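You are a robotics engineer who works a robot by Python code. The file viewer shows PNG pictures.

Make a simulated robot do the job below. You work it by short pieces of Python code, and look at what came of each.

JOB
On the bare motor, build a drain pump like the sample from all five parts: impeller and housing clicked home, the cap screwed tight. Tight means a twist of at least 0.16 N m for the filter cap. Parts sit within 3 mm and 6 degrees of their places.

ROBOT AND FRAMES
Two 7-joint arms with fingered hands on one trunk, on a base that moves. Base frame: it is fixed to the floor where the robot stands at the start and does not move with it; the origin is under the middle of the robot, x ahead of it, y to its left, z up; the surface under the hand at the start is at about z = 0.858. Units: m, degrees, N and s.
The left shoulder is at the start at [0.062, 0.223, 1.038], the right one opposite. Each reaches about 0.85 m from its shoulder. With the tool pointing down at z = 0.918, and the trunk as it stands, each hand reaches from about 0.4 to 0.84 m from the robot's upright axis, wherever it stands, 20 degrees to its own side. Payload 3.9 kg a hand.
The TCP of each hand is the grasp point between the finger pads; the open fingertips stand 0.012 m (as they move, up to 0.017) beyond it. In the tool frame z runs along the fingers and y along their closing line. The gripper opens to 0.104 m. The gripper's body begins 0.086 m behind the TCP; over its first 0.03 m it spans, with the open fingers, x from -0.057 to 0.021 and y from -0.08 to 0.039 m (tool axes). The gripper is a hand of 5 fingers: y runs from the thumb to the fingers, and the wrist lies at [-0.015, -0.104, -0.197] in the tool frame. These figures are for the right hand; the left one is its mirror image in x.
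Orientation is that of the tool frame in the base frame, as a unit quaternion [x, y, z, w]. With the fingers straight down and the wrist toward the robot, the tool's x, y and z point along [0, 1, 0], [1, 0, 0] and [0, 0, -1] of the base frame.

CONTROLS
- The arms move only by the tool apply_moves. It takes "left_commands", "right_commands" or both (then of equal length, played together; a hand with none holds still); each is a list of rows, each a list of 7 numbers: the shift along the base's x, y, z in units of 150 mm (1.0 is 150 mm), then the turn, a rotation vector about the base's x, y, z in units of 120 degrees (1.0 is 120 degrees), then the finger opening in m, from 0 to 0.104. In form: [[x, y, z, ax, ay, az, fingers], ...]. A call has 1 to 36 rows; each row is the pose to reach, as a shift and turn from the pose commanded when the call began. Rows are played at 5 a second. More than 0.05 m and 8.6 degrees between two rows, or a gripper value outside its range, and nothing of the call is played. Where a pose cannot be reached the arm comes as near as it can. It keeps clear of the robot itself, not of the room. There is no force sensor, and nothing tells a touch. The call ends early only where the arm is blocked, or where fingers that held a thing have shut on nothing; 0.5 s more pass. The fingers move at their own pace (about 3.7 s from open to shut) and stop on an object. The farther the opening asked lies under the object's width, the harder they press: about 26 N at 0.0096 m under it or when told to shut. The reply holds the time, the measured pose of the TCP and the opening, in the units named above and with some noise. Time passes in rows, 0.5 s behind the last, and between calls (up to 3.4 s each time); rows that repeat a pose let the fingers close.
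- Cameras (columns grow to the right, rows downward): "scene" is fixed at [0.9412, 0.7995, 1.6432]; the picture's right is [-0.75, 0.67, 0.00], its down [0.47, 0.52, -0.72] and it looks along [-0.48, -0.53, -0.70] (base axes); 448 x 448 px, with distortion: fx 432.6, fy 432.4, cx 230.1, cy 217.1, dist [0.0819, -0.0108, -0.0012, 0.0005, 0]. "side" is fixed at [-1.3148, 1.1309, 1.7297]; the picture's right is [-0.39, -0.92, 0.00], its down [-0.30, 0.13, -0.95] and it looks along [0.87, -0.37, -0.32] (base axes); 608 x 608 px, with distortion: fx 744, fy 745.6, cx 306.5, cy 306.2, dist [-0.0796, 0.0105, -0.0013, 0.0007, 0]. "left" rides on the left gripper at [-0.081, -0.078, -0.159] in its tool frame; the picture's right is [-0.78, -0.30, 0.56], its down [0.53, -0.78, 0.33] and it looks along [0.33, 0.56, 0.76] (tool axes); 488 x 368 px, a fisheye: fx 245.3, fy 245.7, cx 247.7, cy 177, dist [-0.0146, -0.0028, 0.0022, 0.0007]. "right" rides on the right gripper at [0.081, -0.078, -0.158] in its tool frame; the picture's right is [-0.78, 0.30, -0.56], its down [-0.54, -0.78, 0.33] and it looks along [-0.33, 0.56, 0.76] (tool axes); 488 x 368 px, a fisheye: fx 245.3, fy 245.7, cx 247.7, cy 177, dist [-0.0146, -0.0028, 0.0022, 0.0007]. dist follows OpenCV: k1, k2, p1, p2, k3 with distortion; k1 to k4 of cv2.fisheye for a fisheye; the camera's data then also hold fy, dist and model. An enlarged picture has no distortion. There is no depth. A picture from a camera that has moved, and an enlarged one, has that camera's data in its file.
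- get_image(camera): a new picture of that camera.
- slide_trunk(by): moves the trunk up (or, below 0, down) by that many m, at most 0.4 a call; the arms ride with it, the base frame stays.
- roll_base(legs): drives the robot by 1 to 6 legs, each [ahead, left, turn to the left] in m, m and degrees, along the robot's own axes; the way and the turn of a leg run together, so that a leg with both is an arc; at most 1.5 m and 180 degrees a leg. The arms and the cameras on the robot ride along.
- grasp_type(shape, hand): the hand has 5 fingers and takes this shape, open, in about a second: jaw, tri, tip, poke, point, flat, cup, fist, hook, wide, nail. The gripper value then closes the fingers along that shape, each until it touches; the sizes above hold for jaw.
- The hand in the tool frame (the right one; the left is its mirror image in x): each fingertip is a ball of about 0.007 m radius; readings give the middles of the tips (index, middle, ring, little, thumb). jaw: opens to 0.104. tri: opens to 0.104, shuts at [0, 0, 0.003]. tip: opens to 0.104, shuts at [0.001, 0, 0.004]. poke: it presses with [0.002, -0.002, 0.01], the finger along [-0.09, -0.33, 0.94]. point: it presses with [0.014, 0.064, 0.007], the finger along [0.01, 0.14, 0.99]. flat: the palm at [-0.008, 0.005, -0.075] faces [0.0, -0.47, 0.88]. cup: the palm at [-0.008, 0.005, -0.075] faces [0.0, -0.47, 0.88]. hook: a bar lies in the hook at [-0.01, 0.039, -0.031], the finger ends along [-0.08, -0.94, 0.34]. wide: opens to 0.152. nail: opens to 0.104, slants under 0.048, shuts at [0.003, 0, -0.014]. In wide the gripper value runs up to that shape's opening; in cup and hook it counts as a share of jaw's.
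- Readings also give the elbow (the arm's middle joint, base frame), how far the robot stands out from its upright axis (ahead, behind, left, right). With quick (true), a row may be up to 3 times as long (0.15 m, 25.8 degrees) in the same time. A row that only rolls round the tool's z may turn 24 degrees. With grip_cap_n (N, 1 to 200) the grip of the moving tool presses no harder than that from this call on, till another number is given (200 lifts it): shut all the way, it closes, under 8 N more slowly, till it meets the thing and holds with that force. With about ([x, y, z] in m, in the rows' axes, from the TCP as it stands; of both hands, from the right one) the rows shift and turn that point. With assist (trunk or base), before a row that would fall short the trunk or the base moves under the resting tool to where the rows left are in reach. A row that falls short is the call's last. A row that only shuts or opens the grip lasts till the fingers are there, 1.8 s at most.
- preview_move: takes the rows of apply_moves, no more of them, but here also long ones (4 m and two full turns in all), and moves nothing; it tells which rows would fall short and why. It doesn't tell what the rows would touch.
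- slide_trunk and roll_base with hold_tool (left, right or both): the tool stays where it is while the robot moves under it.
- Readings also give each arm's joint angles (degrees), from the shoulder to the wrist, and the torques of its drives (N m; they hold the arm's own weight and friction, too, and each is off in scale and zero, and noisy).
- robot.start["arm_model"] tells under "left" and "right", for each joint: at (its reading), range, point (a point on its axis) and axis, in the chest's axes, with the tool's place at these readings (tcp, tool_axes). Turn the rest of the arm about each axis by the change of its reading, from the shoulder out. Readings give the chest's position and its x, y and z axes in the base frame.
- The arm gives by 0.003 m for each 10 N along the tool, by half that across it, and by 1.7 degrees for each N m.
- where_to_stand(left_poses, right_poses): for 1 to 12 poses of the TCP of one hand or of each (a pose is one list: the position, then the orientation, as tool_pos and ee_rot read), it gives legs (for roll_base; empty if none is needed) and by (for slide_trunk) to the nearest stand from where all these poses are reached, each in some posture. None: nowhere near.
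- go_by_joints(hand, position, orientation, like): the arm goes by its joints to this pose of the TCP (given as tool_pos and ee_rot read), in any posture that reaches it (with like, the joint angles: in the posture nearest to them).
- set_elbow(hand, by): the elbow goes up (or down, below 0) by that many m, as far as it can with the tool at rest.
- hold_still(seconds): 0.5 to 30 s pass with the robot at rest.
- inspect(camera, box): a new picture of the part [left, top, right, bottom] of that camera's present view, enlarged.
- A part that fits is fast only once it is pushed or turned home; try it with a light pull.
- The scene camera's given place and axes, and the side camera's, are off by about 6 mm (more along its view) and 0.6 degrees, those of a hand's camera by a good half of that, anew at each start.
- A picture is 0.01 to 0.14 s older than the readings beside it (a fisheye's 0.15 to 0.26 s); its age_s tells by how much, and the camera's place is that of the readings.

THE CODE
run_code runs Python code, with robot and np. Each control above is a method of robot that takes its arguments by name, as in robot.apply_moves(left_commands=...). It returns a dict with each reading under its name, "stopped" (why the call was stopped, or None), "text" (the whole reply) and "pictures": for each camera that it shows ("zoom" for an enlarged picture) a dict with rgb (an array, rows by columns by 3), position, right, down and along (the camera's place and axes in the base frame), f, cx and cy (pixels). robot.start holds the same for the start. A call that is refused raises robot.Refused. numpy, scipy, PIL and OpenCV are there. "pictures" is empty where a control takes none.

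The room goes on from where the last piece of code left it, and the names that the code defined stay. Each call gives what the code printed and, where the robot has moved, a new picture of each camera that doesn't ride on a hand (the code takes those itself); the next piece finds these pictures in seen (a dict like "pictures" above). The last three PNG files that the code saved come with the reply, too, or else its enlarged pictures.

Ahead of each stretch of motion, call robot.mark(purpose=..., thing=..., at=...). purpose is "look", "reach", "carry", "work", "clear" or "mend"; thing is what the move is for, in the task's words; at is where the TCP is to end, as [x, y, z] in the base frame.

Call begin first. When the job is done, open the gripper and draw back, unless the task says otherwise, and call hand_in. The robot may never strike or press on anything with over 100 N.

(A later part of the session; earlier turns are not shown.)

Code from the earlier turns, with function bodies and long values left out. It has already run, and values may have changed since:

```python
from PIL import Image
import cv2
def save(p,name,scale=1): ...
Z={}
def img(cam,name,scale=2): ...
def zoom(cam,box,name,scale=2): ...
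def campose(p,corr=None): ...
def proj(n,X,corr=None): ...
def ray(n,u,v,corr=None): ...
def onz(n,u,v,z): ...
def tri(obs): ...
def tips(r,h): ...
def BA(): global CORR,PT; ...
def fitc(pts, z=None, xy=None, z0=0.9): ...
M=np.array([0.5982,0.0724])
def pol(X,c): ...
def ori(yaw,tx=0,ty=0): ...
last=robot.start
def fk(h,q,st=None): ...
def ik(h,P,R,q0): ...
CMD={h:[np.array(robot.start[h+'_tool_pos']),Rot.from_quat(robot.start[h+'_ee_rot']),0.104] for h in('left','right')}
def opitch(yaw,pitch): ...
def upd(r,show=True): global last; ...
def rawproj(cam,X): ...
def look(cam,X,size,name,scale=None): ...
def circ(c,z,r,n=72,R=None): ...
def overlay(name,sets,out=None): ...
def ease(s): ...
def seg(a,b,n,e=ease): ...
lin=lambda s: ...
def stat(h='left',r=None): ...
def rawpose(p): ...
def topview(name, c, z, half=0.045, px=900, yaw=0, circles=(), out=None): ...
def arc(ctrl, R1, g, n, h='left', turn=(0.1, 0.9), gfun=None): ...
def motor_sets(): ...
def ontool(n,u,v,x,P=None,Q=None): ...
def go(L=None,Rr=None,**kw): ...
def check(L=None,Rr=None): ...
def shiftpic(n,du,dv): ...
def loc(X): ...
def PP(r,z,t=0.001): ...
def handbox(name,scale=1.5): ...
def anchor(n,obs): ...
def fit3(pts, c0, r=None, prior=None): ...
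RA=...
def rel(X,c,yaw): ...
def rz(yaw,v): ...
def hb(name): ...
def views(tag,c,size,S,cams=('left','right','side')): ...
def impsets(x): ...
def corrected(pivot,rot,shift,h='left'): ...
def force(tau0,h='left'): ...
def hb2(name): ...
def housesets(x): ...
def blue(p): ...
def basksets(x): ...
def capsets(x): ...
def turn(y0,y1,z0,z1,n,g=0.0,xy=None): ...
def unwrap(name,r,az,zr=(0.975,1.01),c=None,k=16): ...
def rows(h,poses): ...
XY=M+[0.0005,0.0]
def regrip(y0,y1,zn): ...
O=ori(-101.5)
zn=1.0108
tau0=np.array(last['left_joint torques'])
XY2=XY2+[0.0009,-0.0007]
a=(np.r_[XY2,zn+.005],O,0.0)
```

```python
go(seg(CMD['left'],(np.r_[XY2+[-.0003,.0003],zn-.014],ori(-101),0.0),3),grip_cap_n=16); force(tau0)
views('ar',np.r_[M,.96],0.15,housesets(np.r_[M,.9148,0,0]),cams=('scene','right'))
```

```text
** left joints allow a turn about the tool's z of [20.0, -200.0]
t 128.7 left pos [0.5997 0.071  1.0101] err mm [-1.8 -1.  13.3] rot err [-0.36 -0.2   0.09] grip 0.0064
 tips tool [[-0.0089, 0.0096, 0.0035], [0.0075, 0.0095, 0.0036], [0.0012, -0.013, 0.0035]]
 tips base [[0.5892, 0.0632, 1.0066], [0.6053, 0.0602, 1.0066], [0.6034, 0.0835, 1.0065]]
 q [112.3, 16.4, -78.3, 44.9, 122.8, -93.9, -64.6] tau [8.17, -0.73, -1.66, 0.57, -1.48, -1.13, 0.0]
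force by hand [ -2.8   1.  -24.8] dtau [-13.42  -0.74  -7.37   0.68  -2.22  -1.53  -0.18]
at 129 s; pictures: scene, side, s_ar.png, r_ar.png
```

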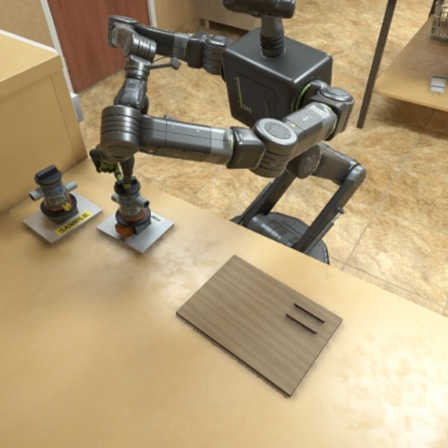

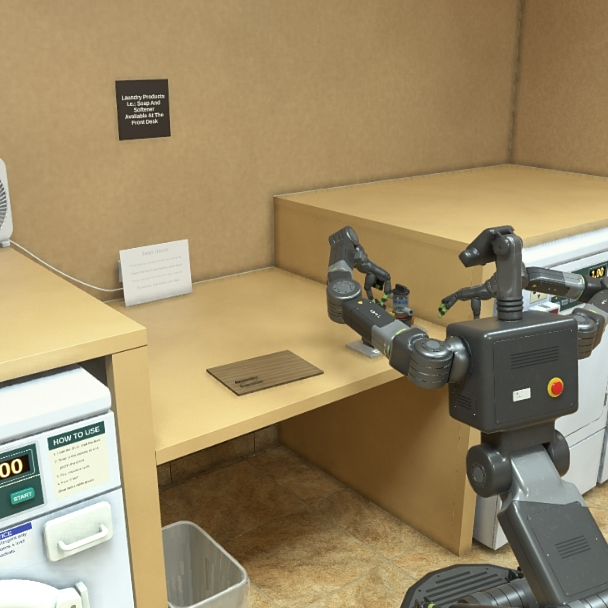

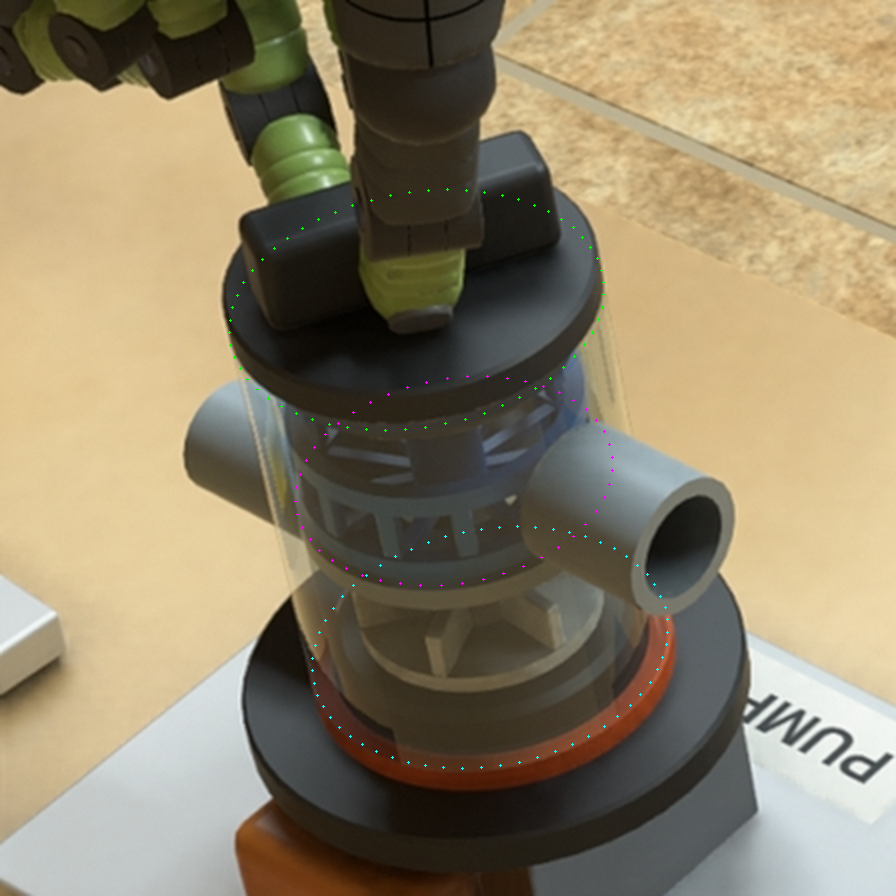

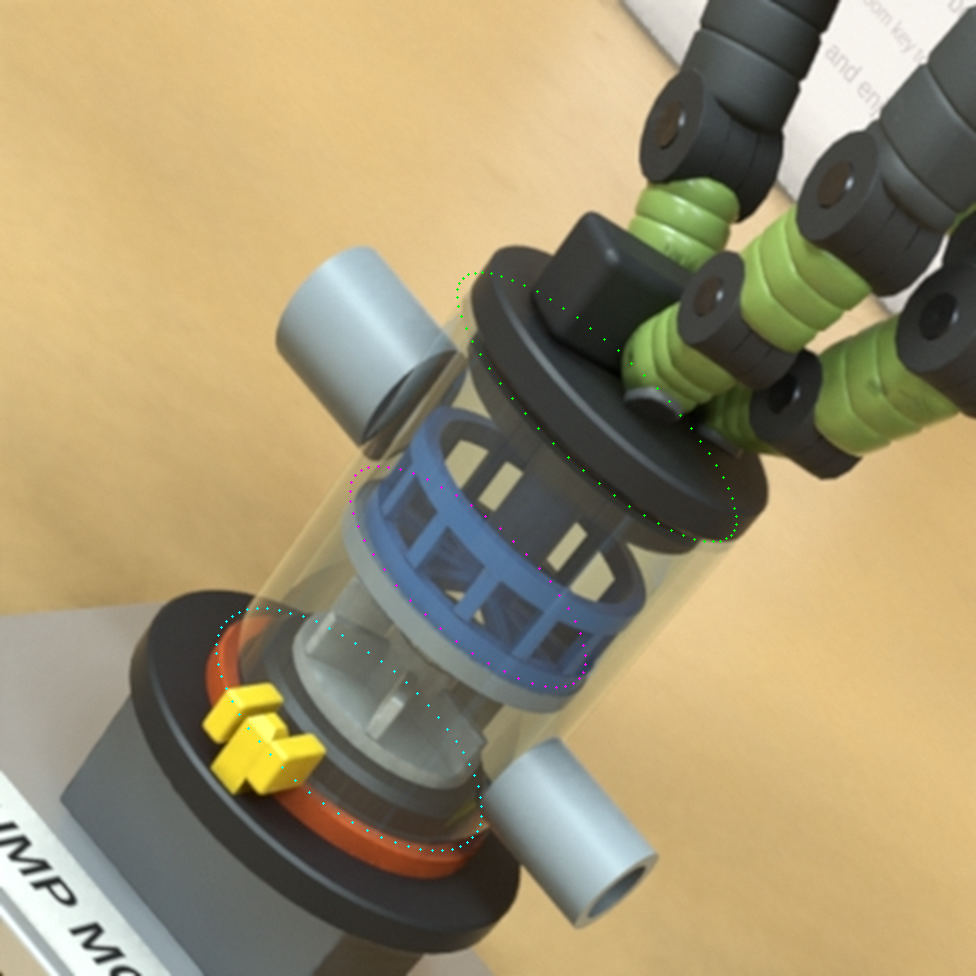

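```python
def rewarp(src,dst):
    a,b=Z[src],Z[dst]; k=b['f']/a['f']; A=np.array([[k,0,b['cx']-k*a['cx']],[0,k,b['cy']-k*a['cy']]]); h,w=np.asarray(b['rgb']).shape[:2]
    return cv2.warpAffine(np.asarray(a['rgb']).astype(np.uint8),A,(w,h),flags=cv2.INTER_CUBIC)
def anaglyph(src,dst,out):
    A=cv2.cvtColor(rewarp(src,dst),cv2.COLOR_RGB2GRAY); Bb=cv2.cvtColor(np.asarray(Z[dst]['rgb']).astype(np.uint8),cv2.COLOR_RGB2GRAY)
    Image.fromarray(np.dstack([A,Bb,Bb])).resize((900,900),Image.LANCZOS).save(out)
anaglyph('s_am','s_ar','cmp1.png')
anchor('r_ar',[(RA['blockL'],61,800),(RA['lugL'],212,770),(RA['lugR'],235,795),(RA['lugT'],273,713)])
anaglyph('r_al','r_ar','cmp2.png')
```

```text
r_ar shift [ 4.1 12.8] [[0.6, -0.8], [1.6, 0.3], [-0.8, -0.1], [-1.4, 0.6]]
at 129 s; pictures: cmp1.png, cmp2.png
```

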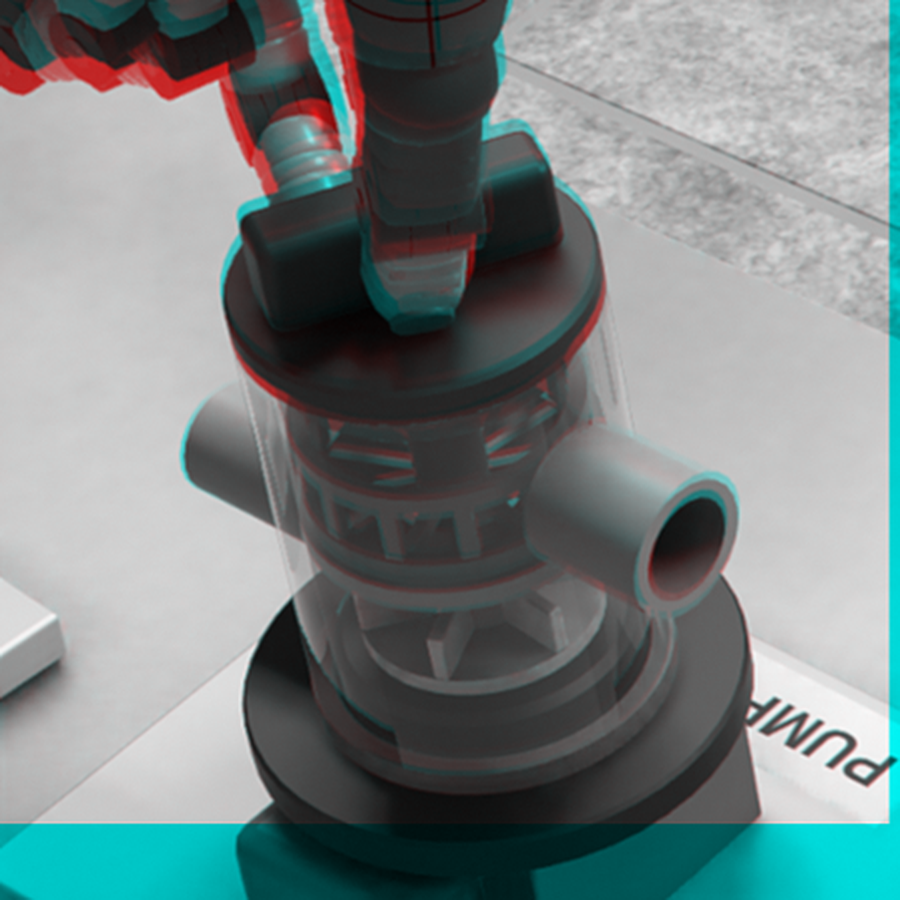

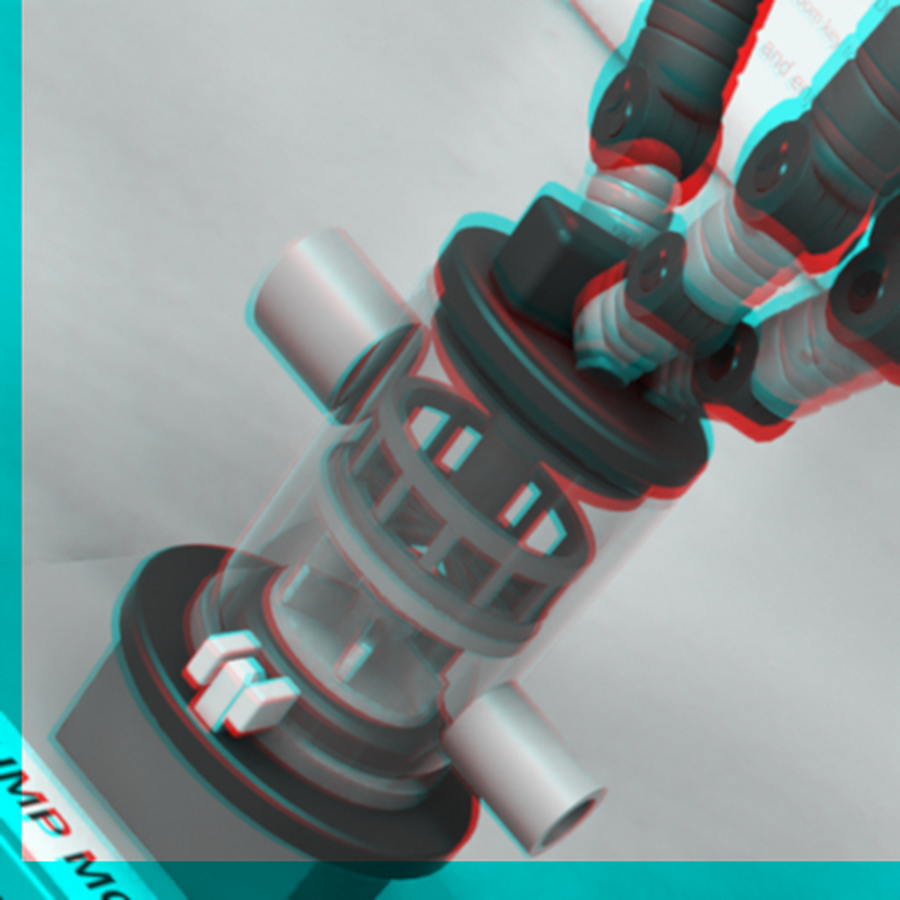

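```python
XY2=CMD['left'][0][:2].copy(); O=ori(-101)
robot.mark(purpose='work',thing='housing',at=[float(XY2[0]),float(XY2[1]),zn+.002])
go(seg(CMD['left'],(np.r_[XY2,zn+.0022],O,0.0),5),grip_cap_n=6); force(tau0)
views('as',np.r_[M,.96],0.15,[],cams=('scene','right'))
anaglyph('s_ar','s_as','cmp1.png')
```

```text
** left joints allow a turn about the tool's z of [20.0, -190.0]
t 129.9 left pos [0.6008 0.0728 1.0128] err mm [-0.7  0.8 -0.2] rot err [ 0.01  0.11 -0.02] grip 0.0065
 tips tool [[-0.0095, 0.0094, 0.0047], [0.0075, 0.0101, 0.0035], [0.0008, -0.0139, 0.0027]]
 tips base [[0.5897, 0.0654, 1.0081], [0.6062, 0.0615, 1.0093], [0.6042, 0.0863, 1.0101]]
 q [112.8, 16.1, -78.0, 44.3, 122.5, -95.0, -64.3] tau [20.73, 0.09, 5.09, -0.23, 0.45, 0.32, 0.13]
force by hand [ 0.3  0.5 -1.8] dtau [-0.86  0.08 -0.62 -0.12 -0.29 -0.08 -0.05]
at 130 s; pictures: scene, side, s_as.png, r_as.png, cmp1.png
```

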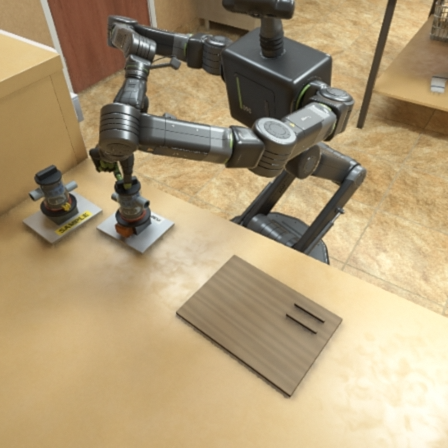

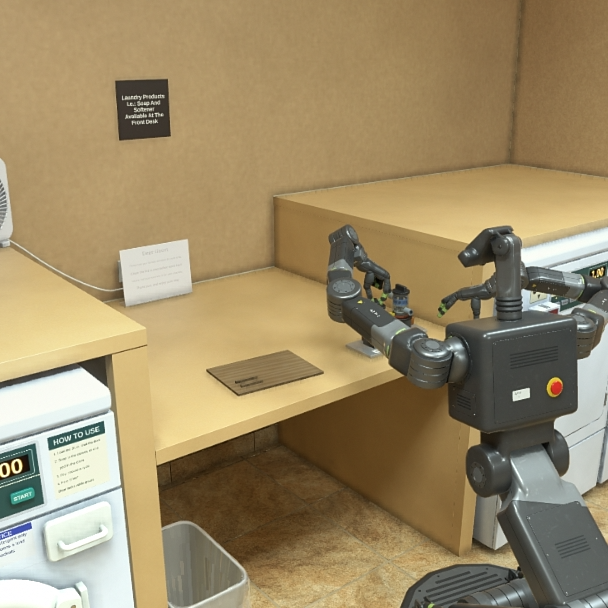

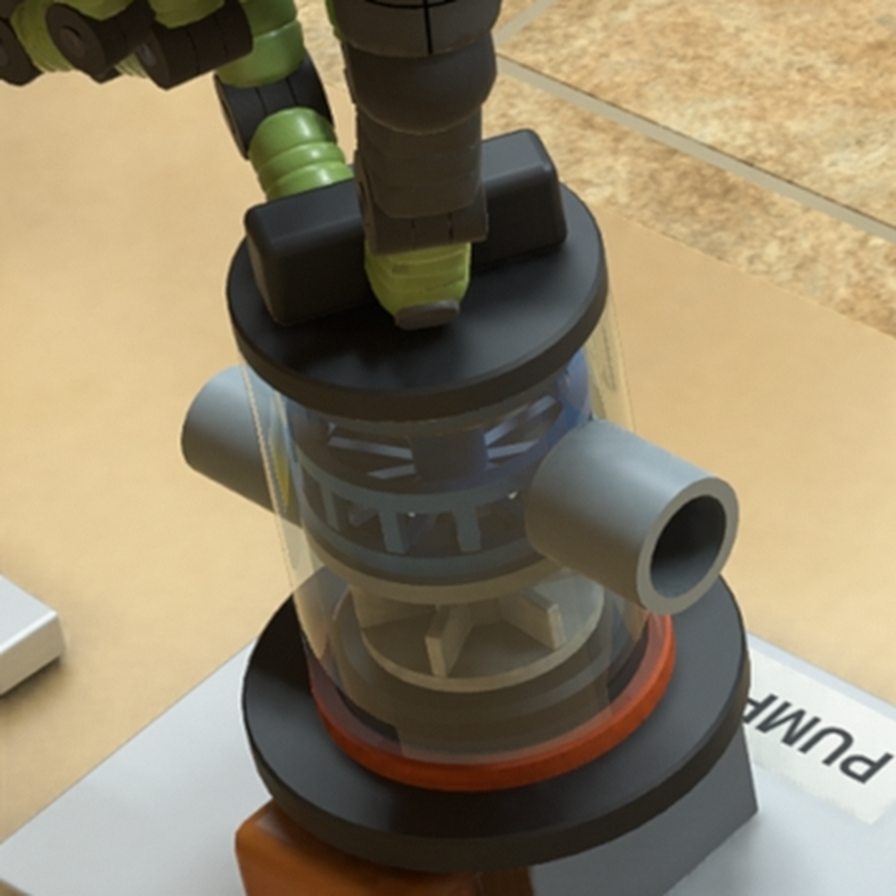

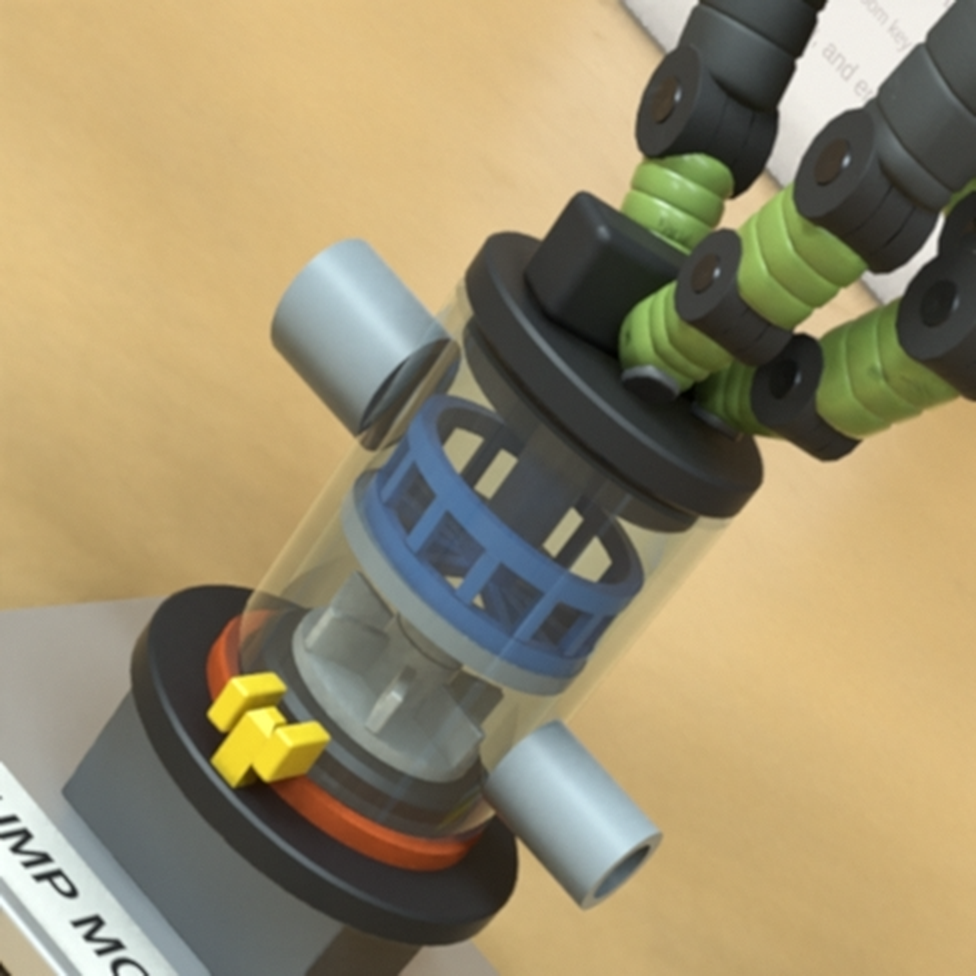

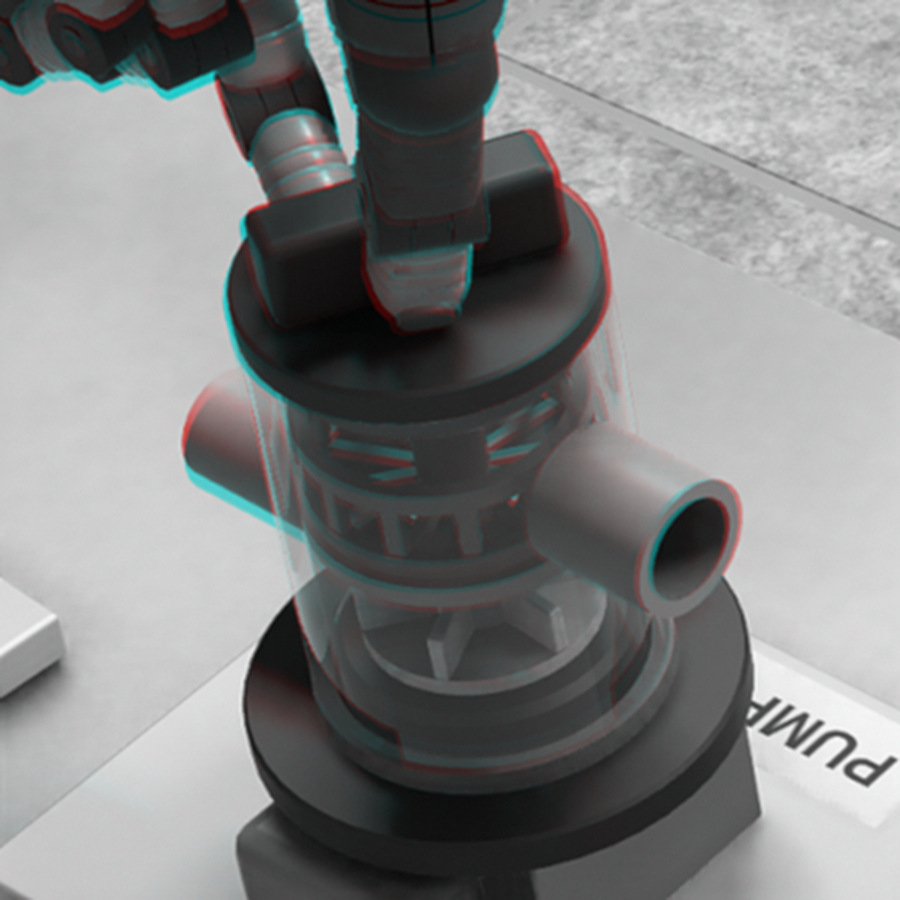

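```python
robot.mark(purpose='mend',thing='housing',at=[float(XY2[0]),float(XY2[1]),zn+.019])
go(seg(CMD['left'],(np.r_[XY2+[0,-.0003],zn+.019],O,0.0),4),grip_cap_n=12)
tau0=np.array(last['left_joint torques'])
views('at',np.r_[M,.96],0.15,housesets(np.r_[M,.933,0,0]),cams=('scene','right','left'))
```

```text
** left joints allow a turn about the tool's z of [10.0, -190.0]
t 131.0 left pos [0.6007 0.074  1.0285] err mm [-0.8  2.3 -1.3] rot err [ 0.11 -0.01 -0.02] grip 0.0068
 tips tool [[-0.0091, 0.008, 0.0042], [0.0086, 0.0107, 0.0043], [0.0008, -0.0139, 0.0027]]
 tips base [[0.5902, 0.0679, 1.0243], [0.6071, 0.0619, 1.0242], [0.6041, 0.0875, 1.0258]]
 q [114.3, 14.7, -77.3, 41.5, 122.4, -97.1, -64.5] tau [21.72, -1.03, 5.54, -0.38, 0.84, 0.35, 0.11]
at 131 s; pictures: scene, side, s_at.png, r_at.png, l_at.png
```

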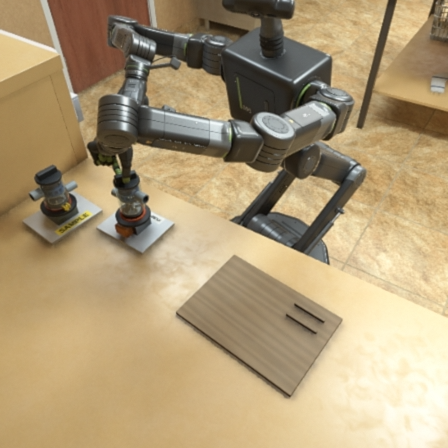

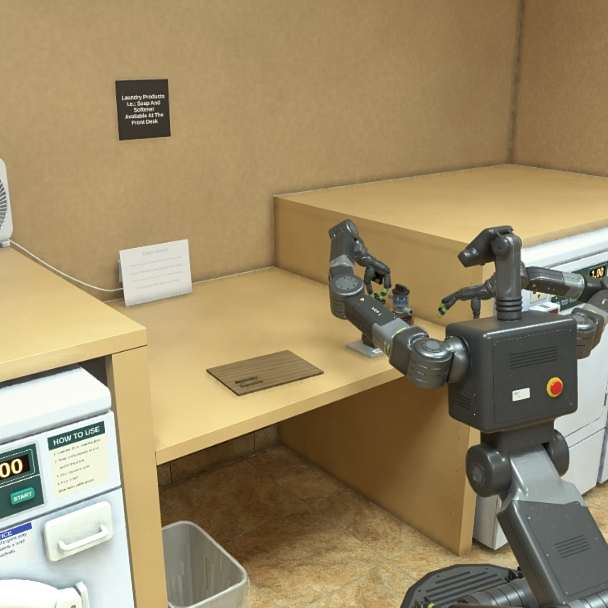

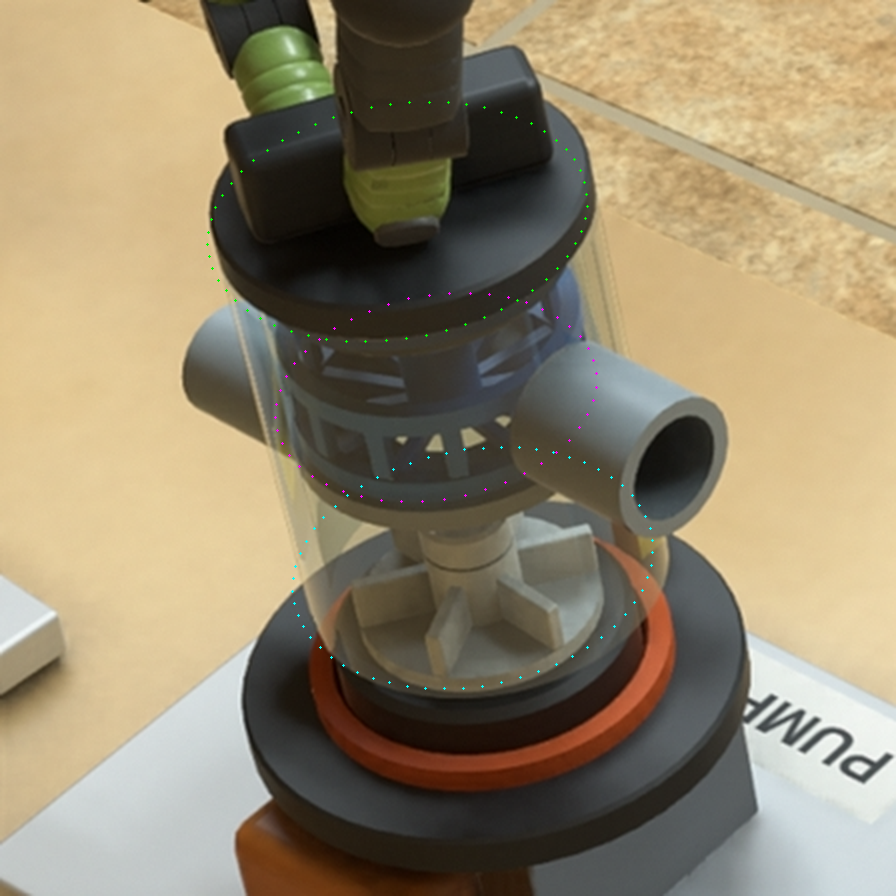

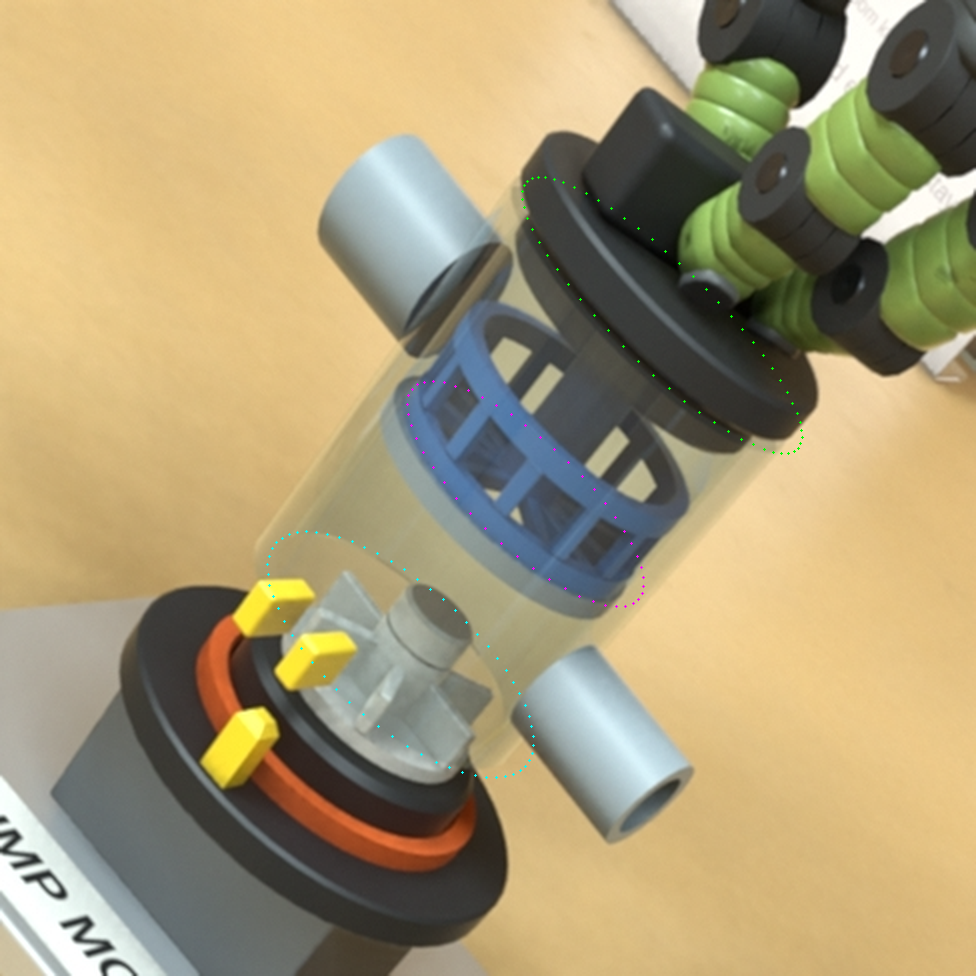

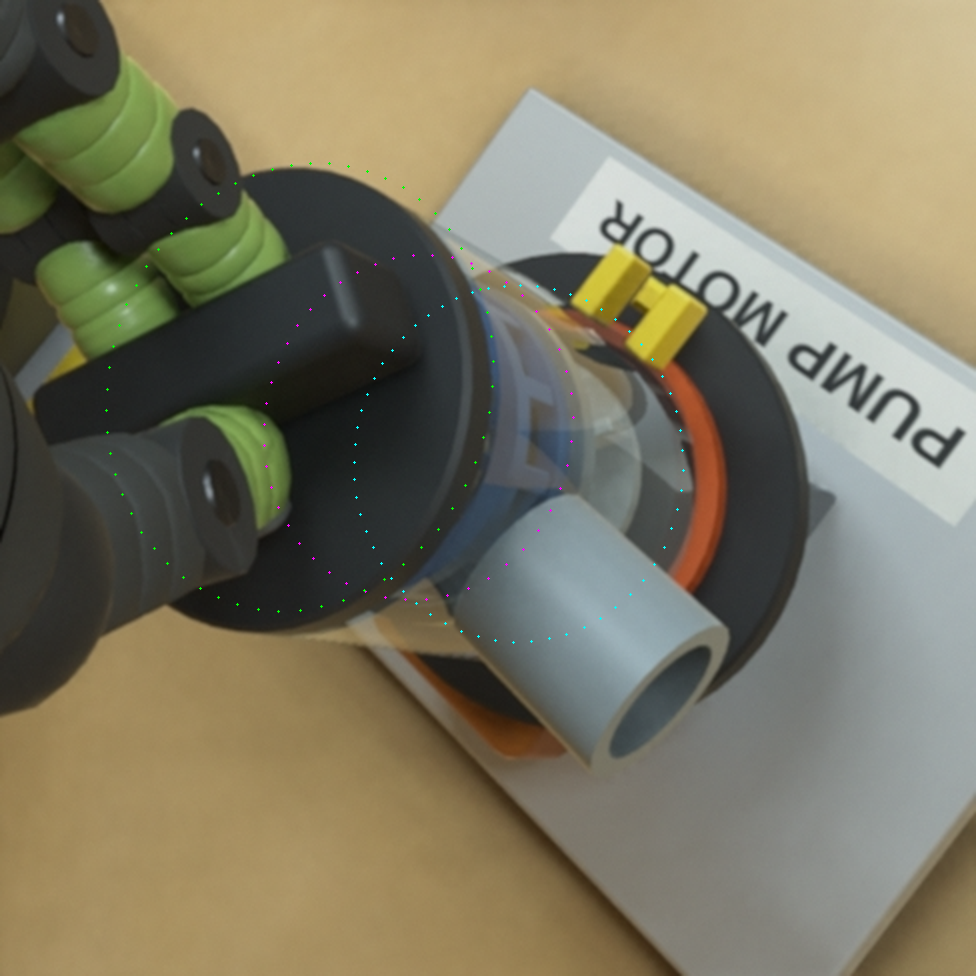

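```python
anchor('r_at',[(RA['blockL'],51,793),(RA['lugL'],201,764),(RA['lugR'],225,789),(RA['lugT'],262,707)])
anchor('l_at',[(PT['Ptr'],549,237),(PT['Pbr'],608,156),(PT['Ptl'],956,526)])
pts=[('s_at',[(460,697),(668,562),(350,670),(600,655)],.0295,0),('s_at',[(210,215),(370,312),(594,172),(510,272),(270,291)],.0297,.0826),('s_at',[(430,531),(350,518),(520,513)],.0256,.0338),
('r_at',[(254,546),(485,774)],.0295,0),('r_at',[(382,425),(585,617),(480,552)],.0256,.0338),('r_at',[(560,131),(817,385)],.0297,.0826),('r_at',[(520,185),(775,439)],.0297,.0771),
('l_at',[(300,168),(473,420)],.0297,.0826),('l_at',[(260,632),(490,430)],.0297,.0771),('l_at',[(693,480)],.0295,0)]
x=fit3(pts,np.r_[M,.933])
f1=tri([('l_at',682,292),('r_at',259,588)]); f2=tri([('l_at',627,250),('r_at',302,641)])
print(pol(f1,x[:2]),pol(f2,x[:2]),pol((f1+f2)/2,x[:2]),pol((f1+f2)/2,M))
print('spout',pol(tri([('s_at',674,465),('l_at',661,703)]),x[:2]))
for n in ('s_at','l_at','r_at'): overlay(n,[circ(M,.9098,.0418)]+housesets(x))
```

```text
r_at shift [-4.4 10.3] [[0.4, -1.1], [1.1, 0.4], [-0.1, 0.3], [-1.4, 0.3]]
l_at shift [-0.6  3. ] [[-1.0, -1.0], [-0.9, -0.8], [1.9, 1.8]]
centre [0.5977 0.0759 0.933 ] off M mm [-0.52  3.52] tilt rotvec deg [0.4 0.5] res [-1.5  1.  -0.4 -2.  -4.   0.7  3.8 -2.  -2.7  2.4  2.7  3.3  1.5  0.2 -0.5 -2.4 -7.5 -3.3 -3.2  1.   0.1 -5.5 -1.2 -1.8 -3.5 -6. ]
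(np.float64(183.1), np.float64(0.0413), np.float64(0.9423)) (np.float64(199.1), np.float64(0.0413), np.float64(0.9424)) (np.float64(191.1), np.float64(0.0409), np.float64(0.9423)) (np.float64(186.1), np.float64(0.0409), np.float64(0.9423))
spout (np.float64(101.7), np.float64(0.052), np.float64(0.985))
at 131 s; pictures: s_at.png, l_at.png, r_at.png
```

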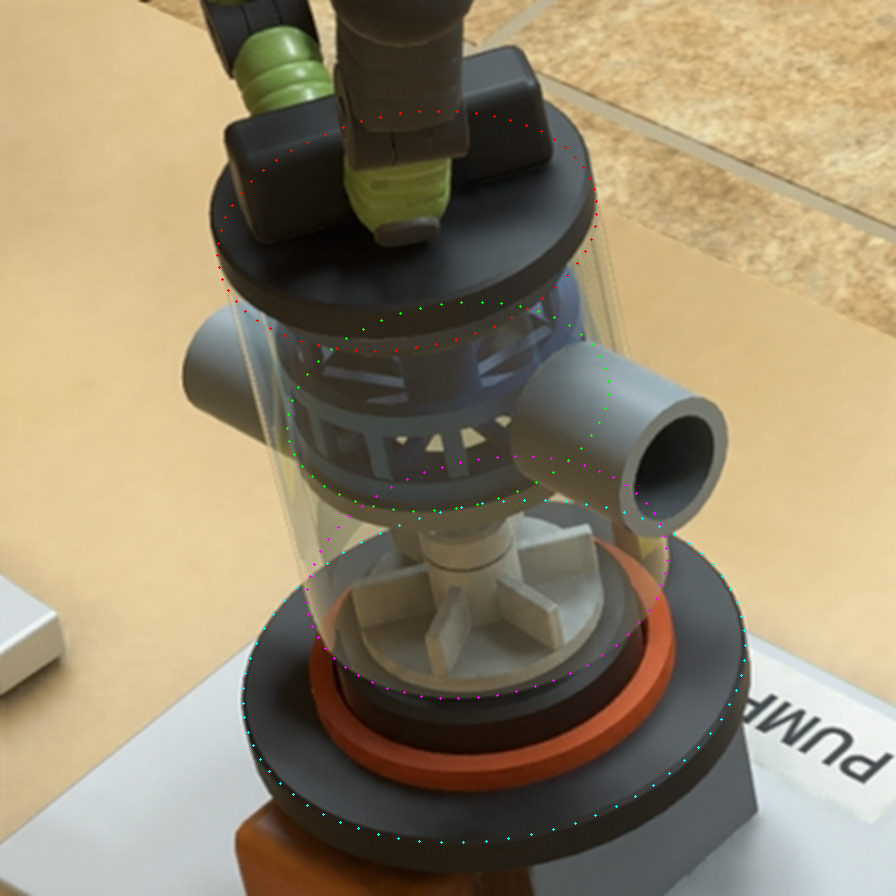

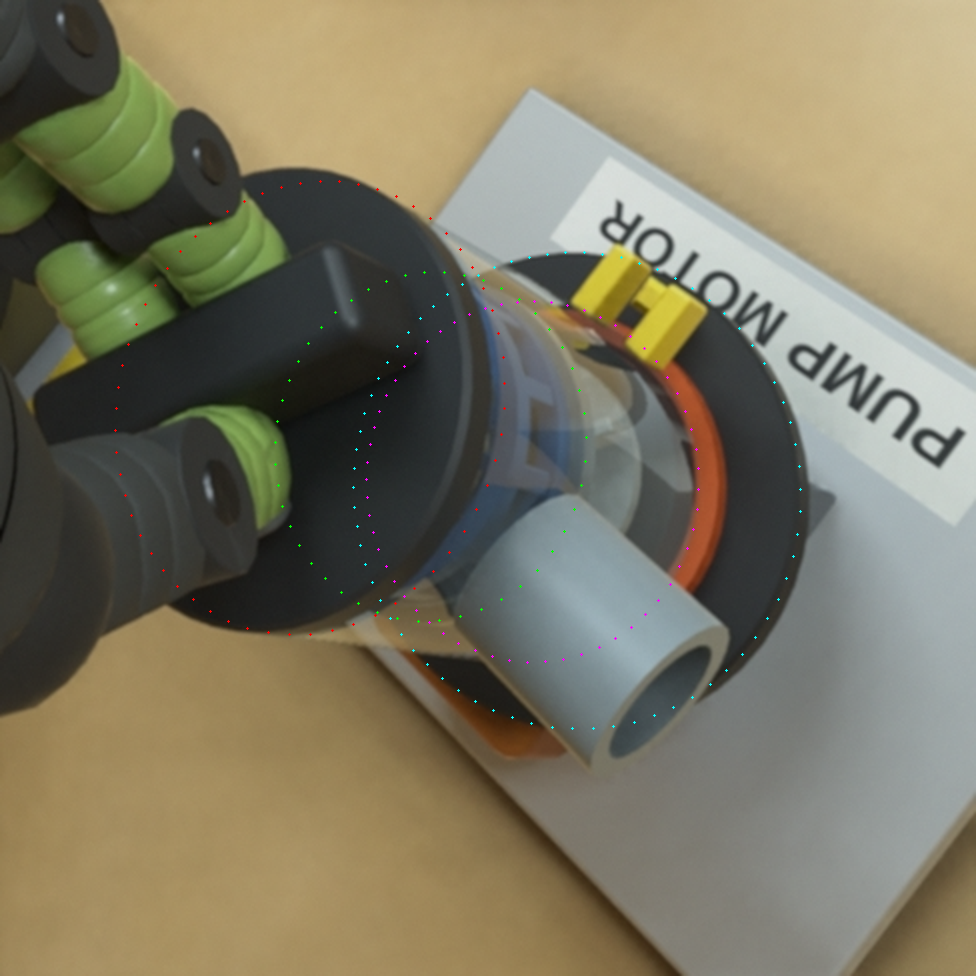

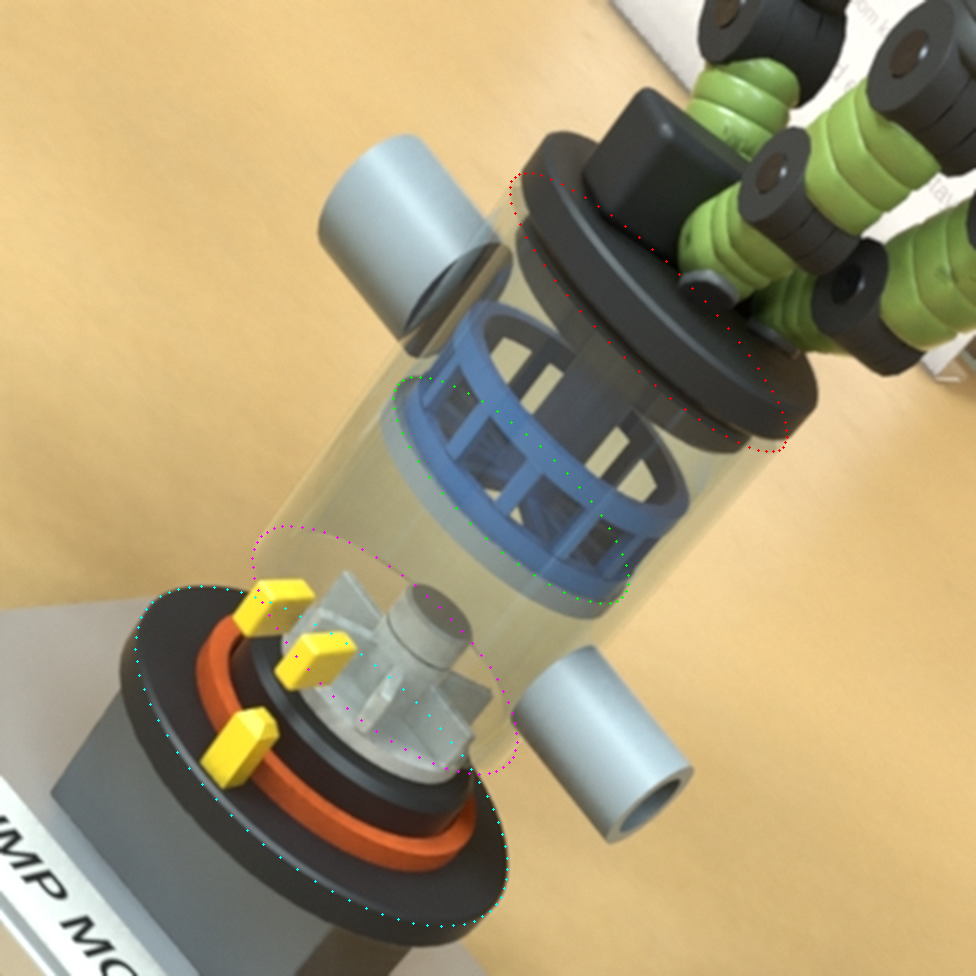

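```python
P2,O2=corrected(x[:3],[-0.3,-0.4,3.0],[0.0004,-0.0025,-0.007])
go(seg(CMD['left'],(P2,O2,0.0),4))
tau0=np.array(last['left_joint torques'])
def forkpts(z): return np.array([np.r_[M+0.0413*np.array([np.cos(a),np.sin(a)]),z+.0093] for a in np.radians([186.3,202.3])])
views('au',np.r_[M,.96],0.15,housesets(np.r_[M,.926,0,0])[:2]+[circ(M,.9098,.0418),forkpts(.926)],cams=('scene','right','left'))
```

```text
** left joints allow a turn about the tool's z of [20.0, -190.0]
t 132.3 left pos [0.6009 0.0708 1.0228] err mm [-0.5  0.9 -0. ] rot err [0.04 0.08 0.2 ] grip 0.0068
 tips tool [[-0.0091, 0.008, 0.0042], [0.0086, 0.0107, 0.0043], [0.0008, -0.0139, 0.0027]]
 tips base [[0.5908, 0.0641, 1.0186], [0.608, 0.059, 1.0186], [0.6036, 0.0845, 1.0201]]
 q [113.4, 16.9, -77.2, 46.3, 121.6, -93.3, -60.5] tau [20.98, -0.07, 5.89, -0.21, 0.81, 0.47, 0.15]
at 132 s; pictures: scene, side, s_au.png, r_au.png, l_au.png
```

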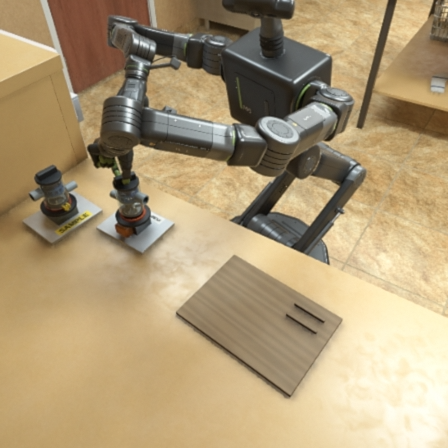

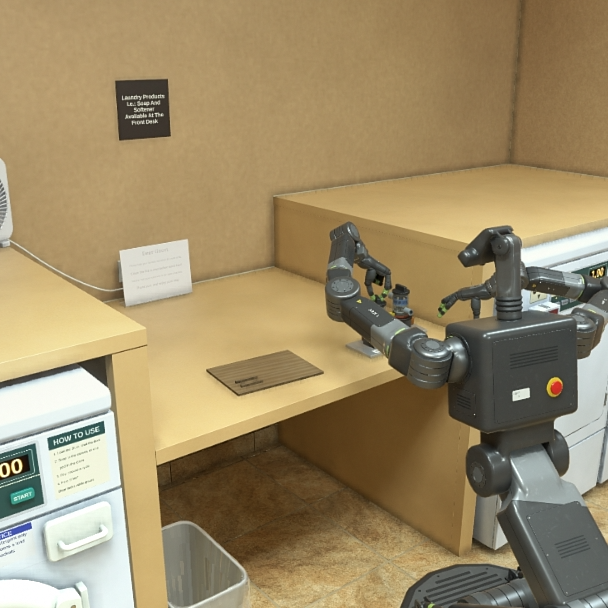

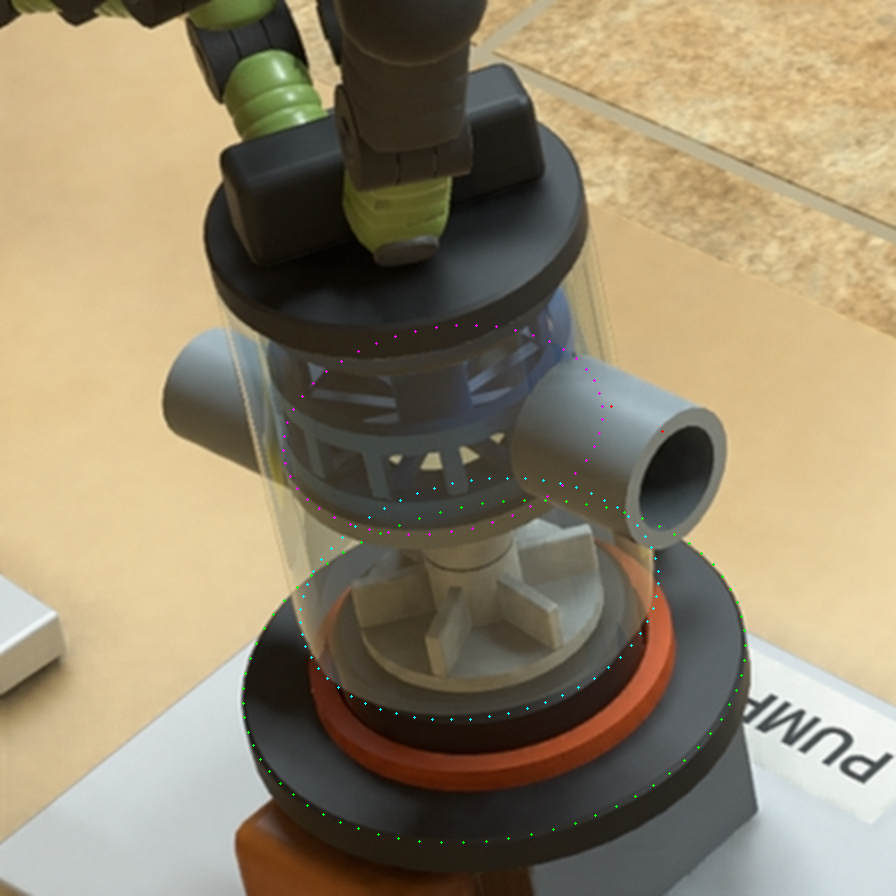

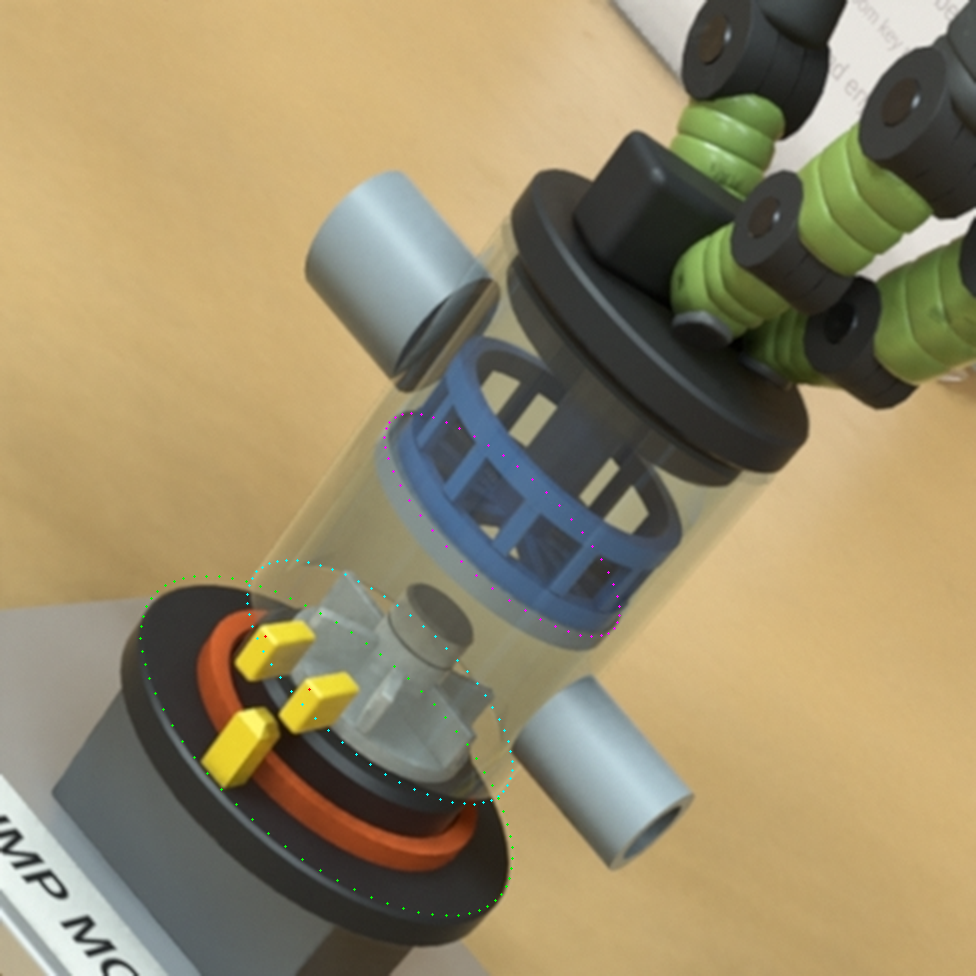

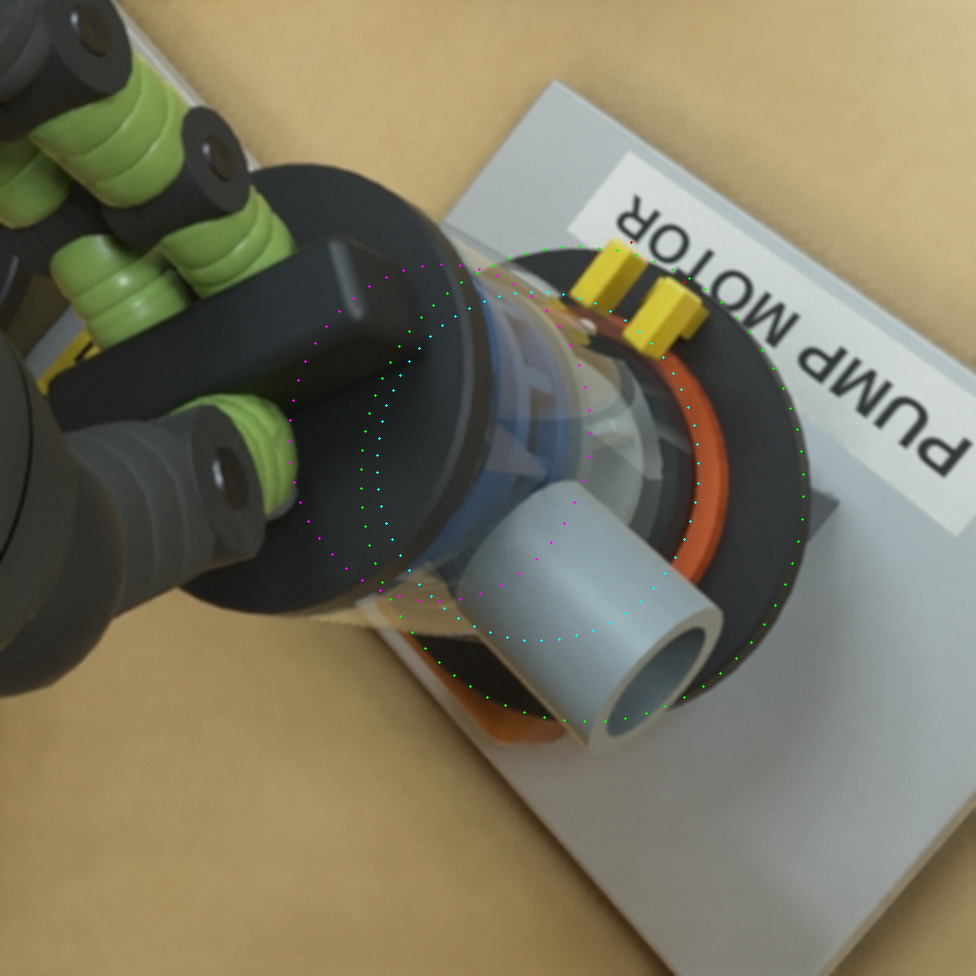

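```python
XY2=P2[:2]+[-0.0003,0.0003]; zn=1.0106
robot.mark(purpose='mend',thing='housing',at=[float(XY2[0]),float(XY2[1]),zn])
a=(np.r_[XY2,zn+.001],O2,0.0)
go(seg(CMD['left'],a,5,lin)+seg(a,(np.r_[XY2+[-.0003,.0003],zn-.0115],O2,0.0),6,lambda s:np.sin(s*np.pi/2)*.6+.4*s),grip_cap_n=14); force(tau0)
views('av',np.r_[M,.96],0.15,[],cams=('scene','right'))
anaglyph('s_am','s_av','cmp1.png')
```

```text
** left joints allow a turn about the tool's z of [20.0, -190.0]
t 134.9 left pos [0.6005 0.0707 1.0091] err mm [-0.3  0.2 10. ] rot err [-0.33 -0.24  0.2 ] grip 0.0056
 tips tool [[-0.0079, 0.0083, 0.0046], [0.0086, 0.0107, 0.0043], [0.0012, -0.0128, 0.0032]]
 tips base [[0.5916, 0.0635, 1.0045], [0.6076, 0.0589, 1.005], [0.6035, 0.0832, 1.0058]]
 q [112.7, 18.4, -79.2, 48.8, 123.0, -90.7, -60.8] tau [10.34, -0.86, 0.64, 0.23, -0.94, -0.66, 0.02]
force by hand [ -1.2   0.5 -18.6] dtau [-10.64  -0.79  -5.25   0.44  -1.75  -1.13  -0.13]
at 135 s; pictures: scene, side, s_av.png, r_av.png, cmp1.png
```

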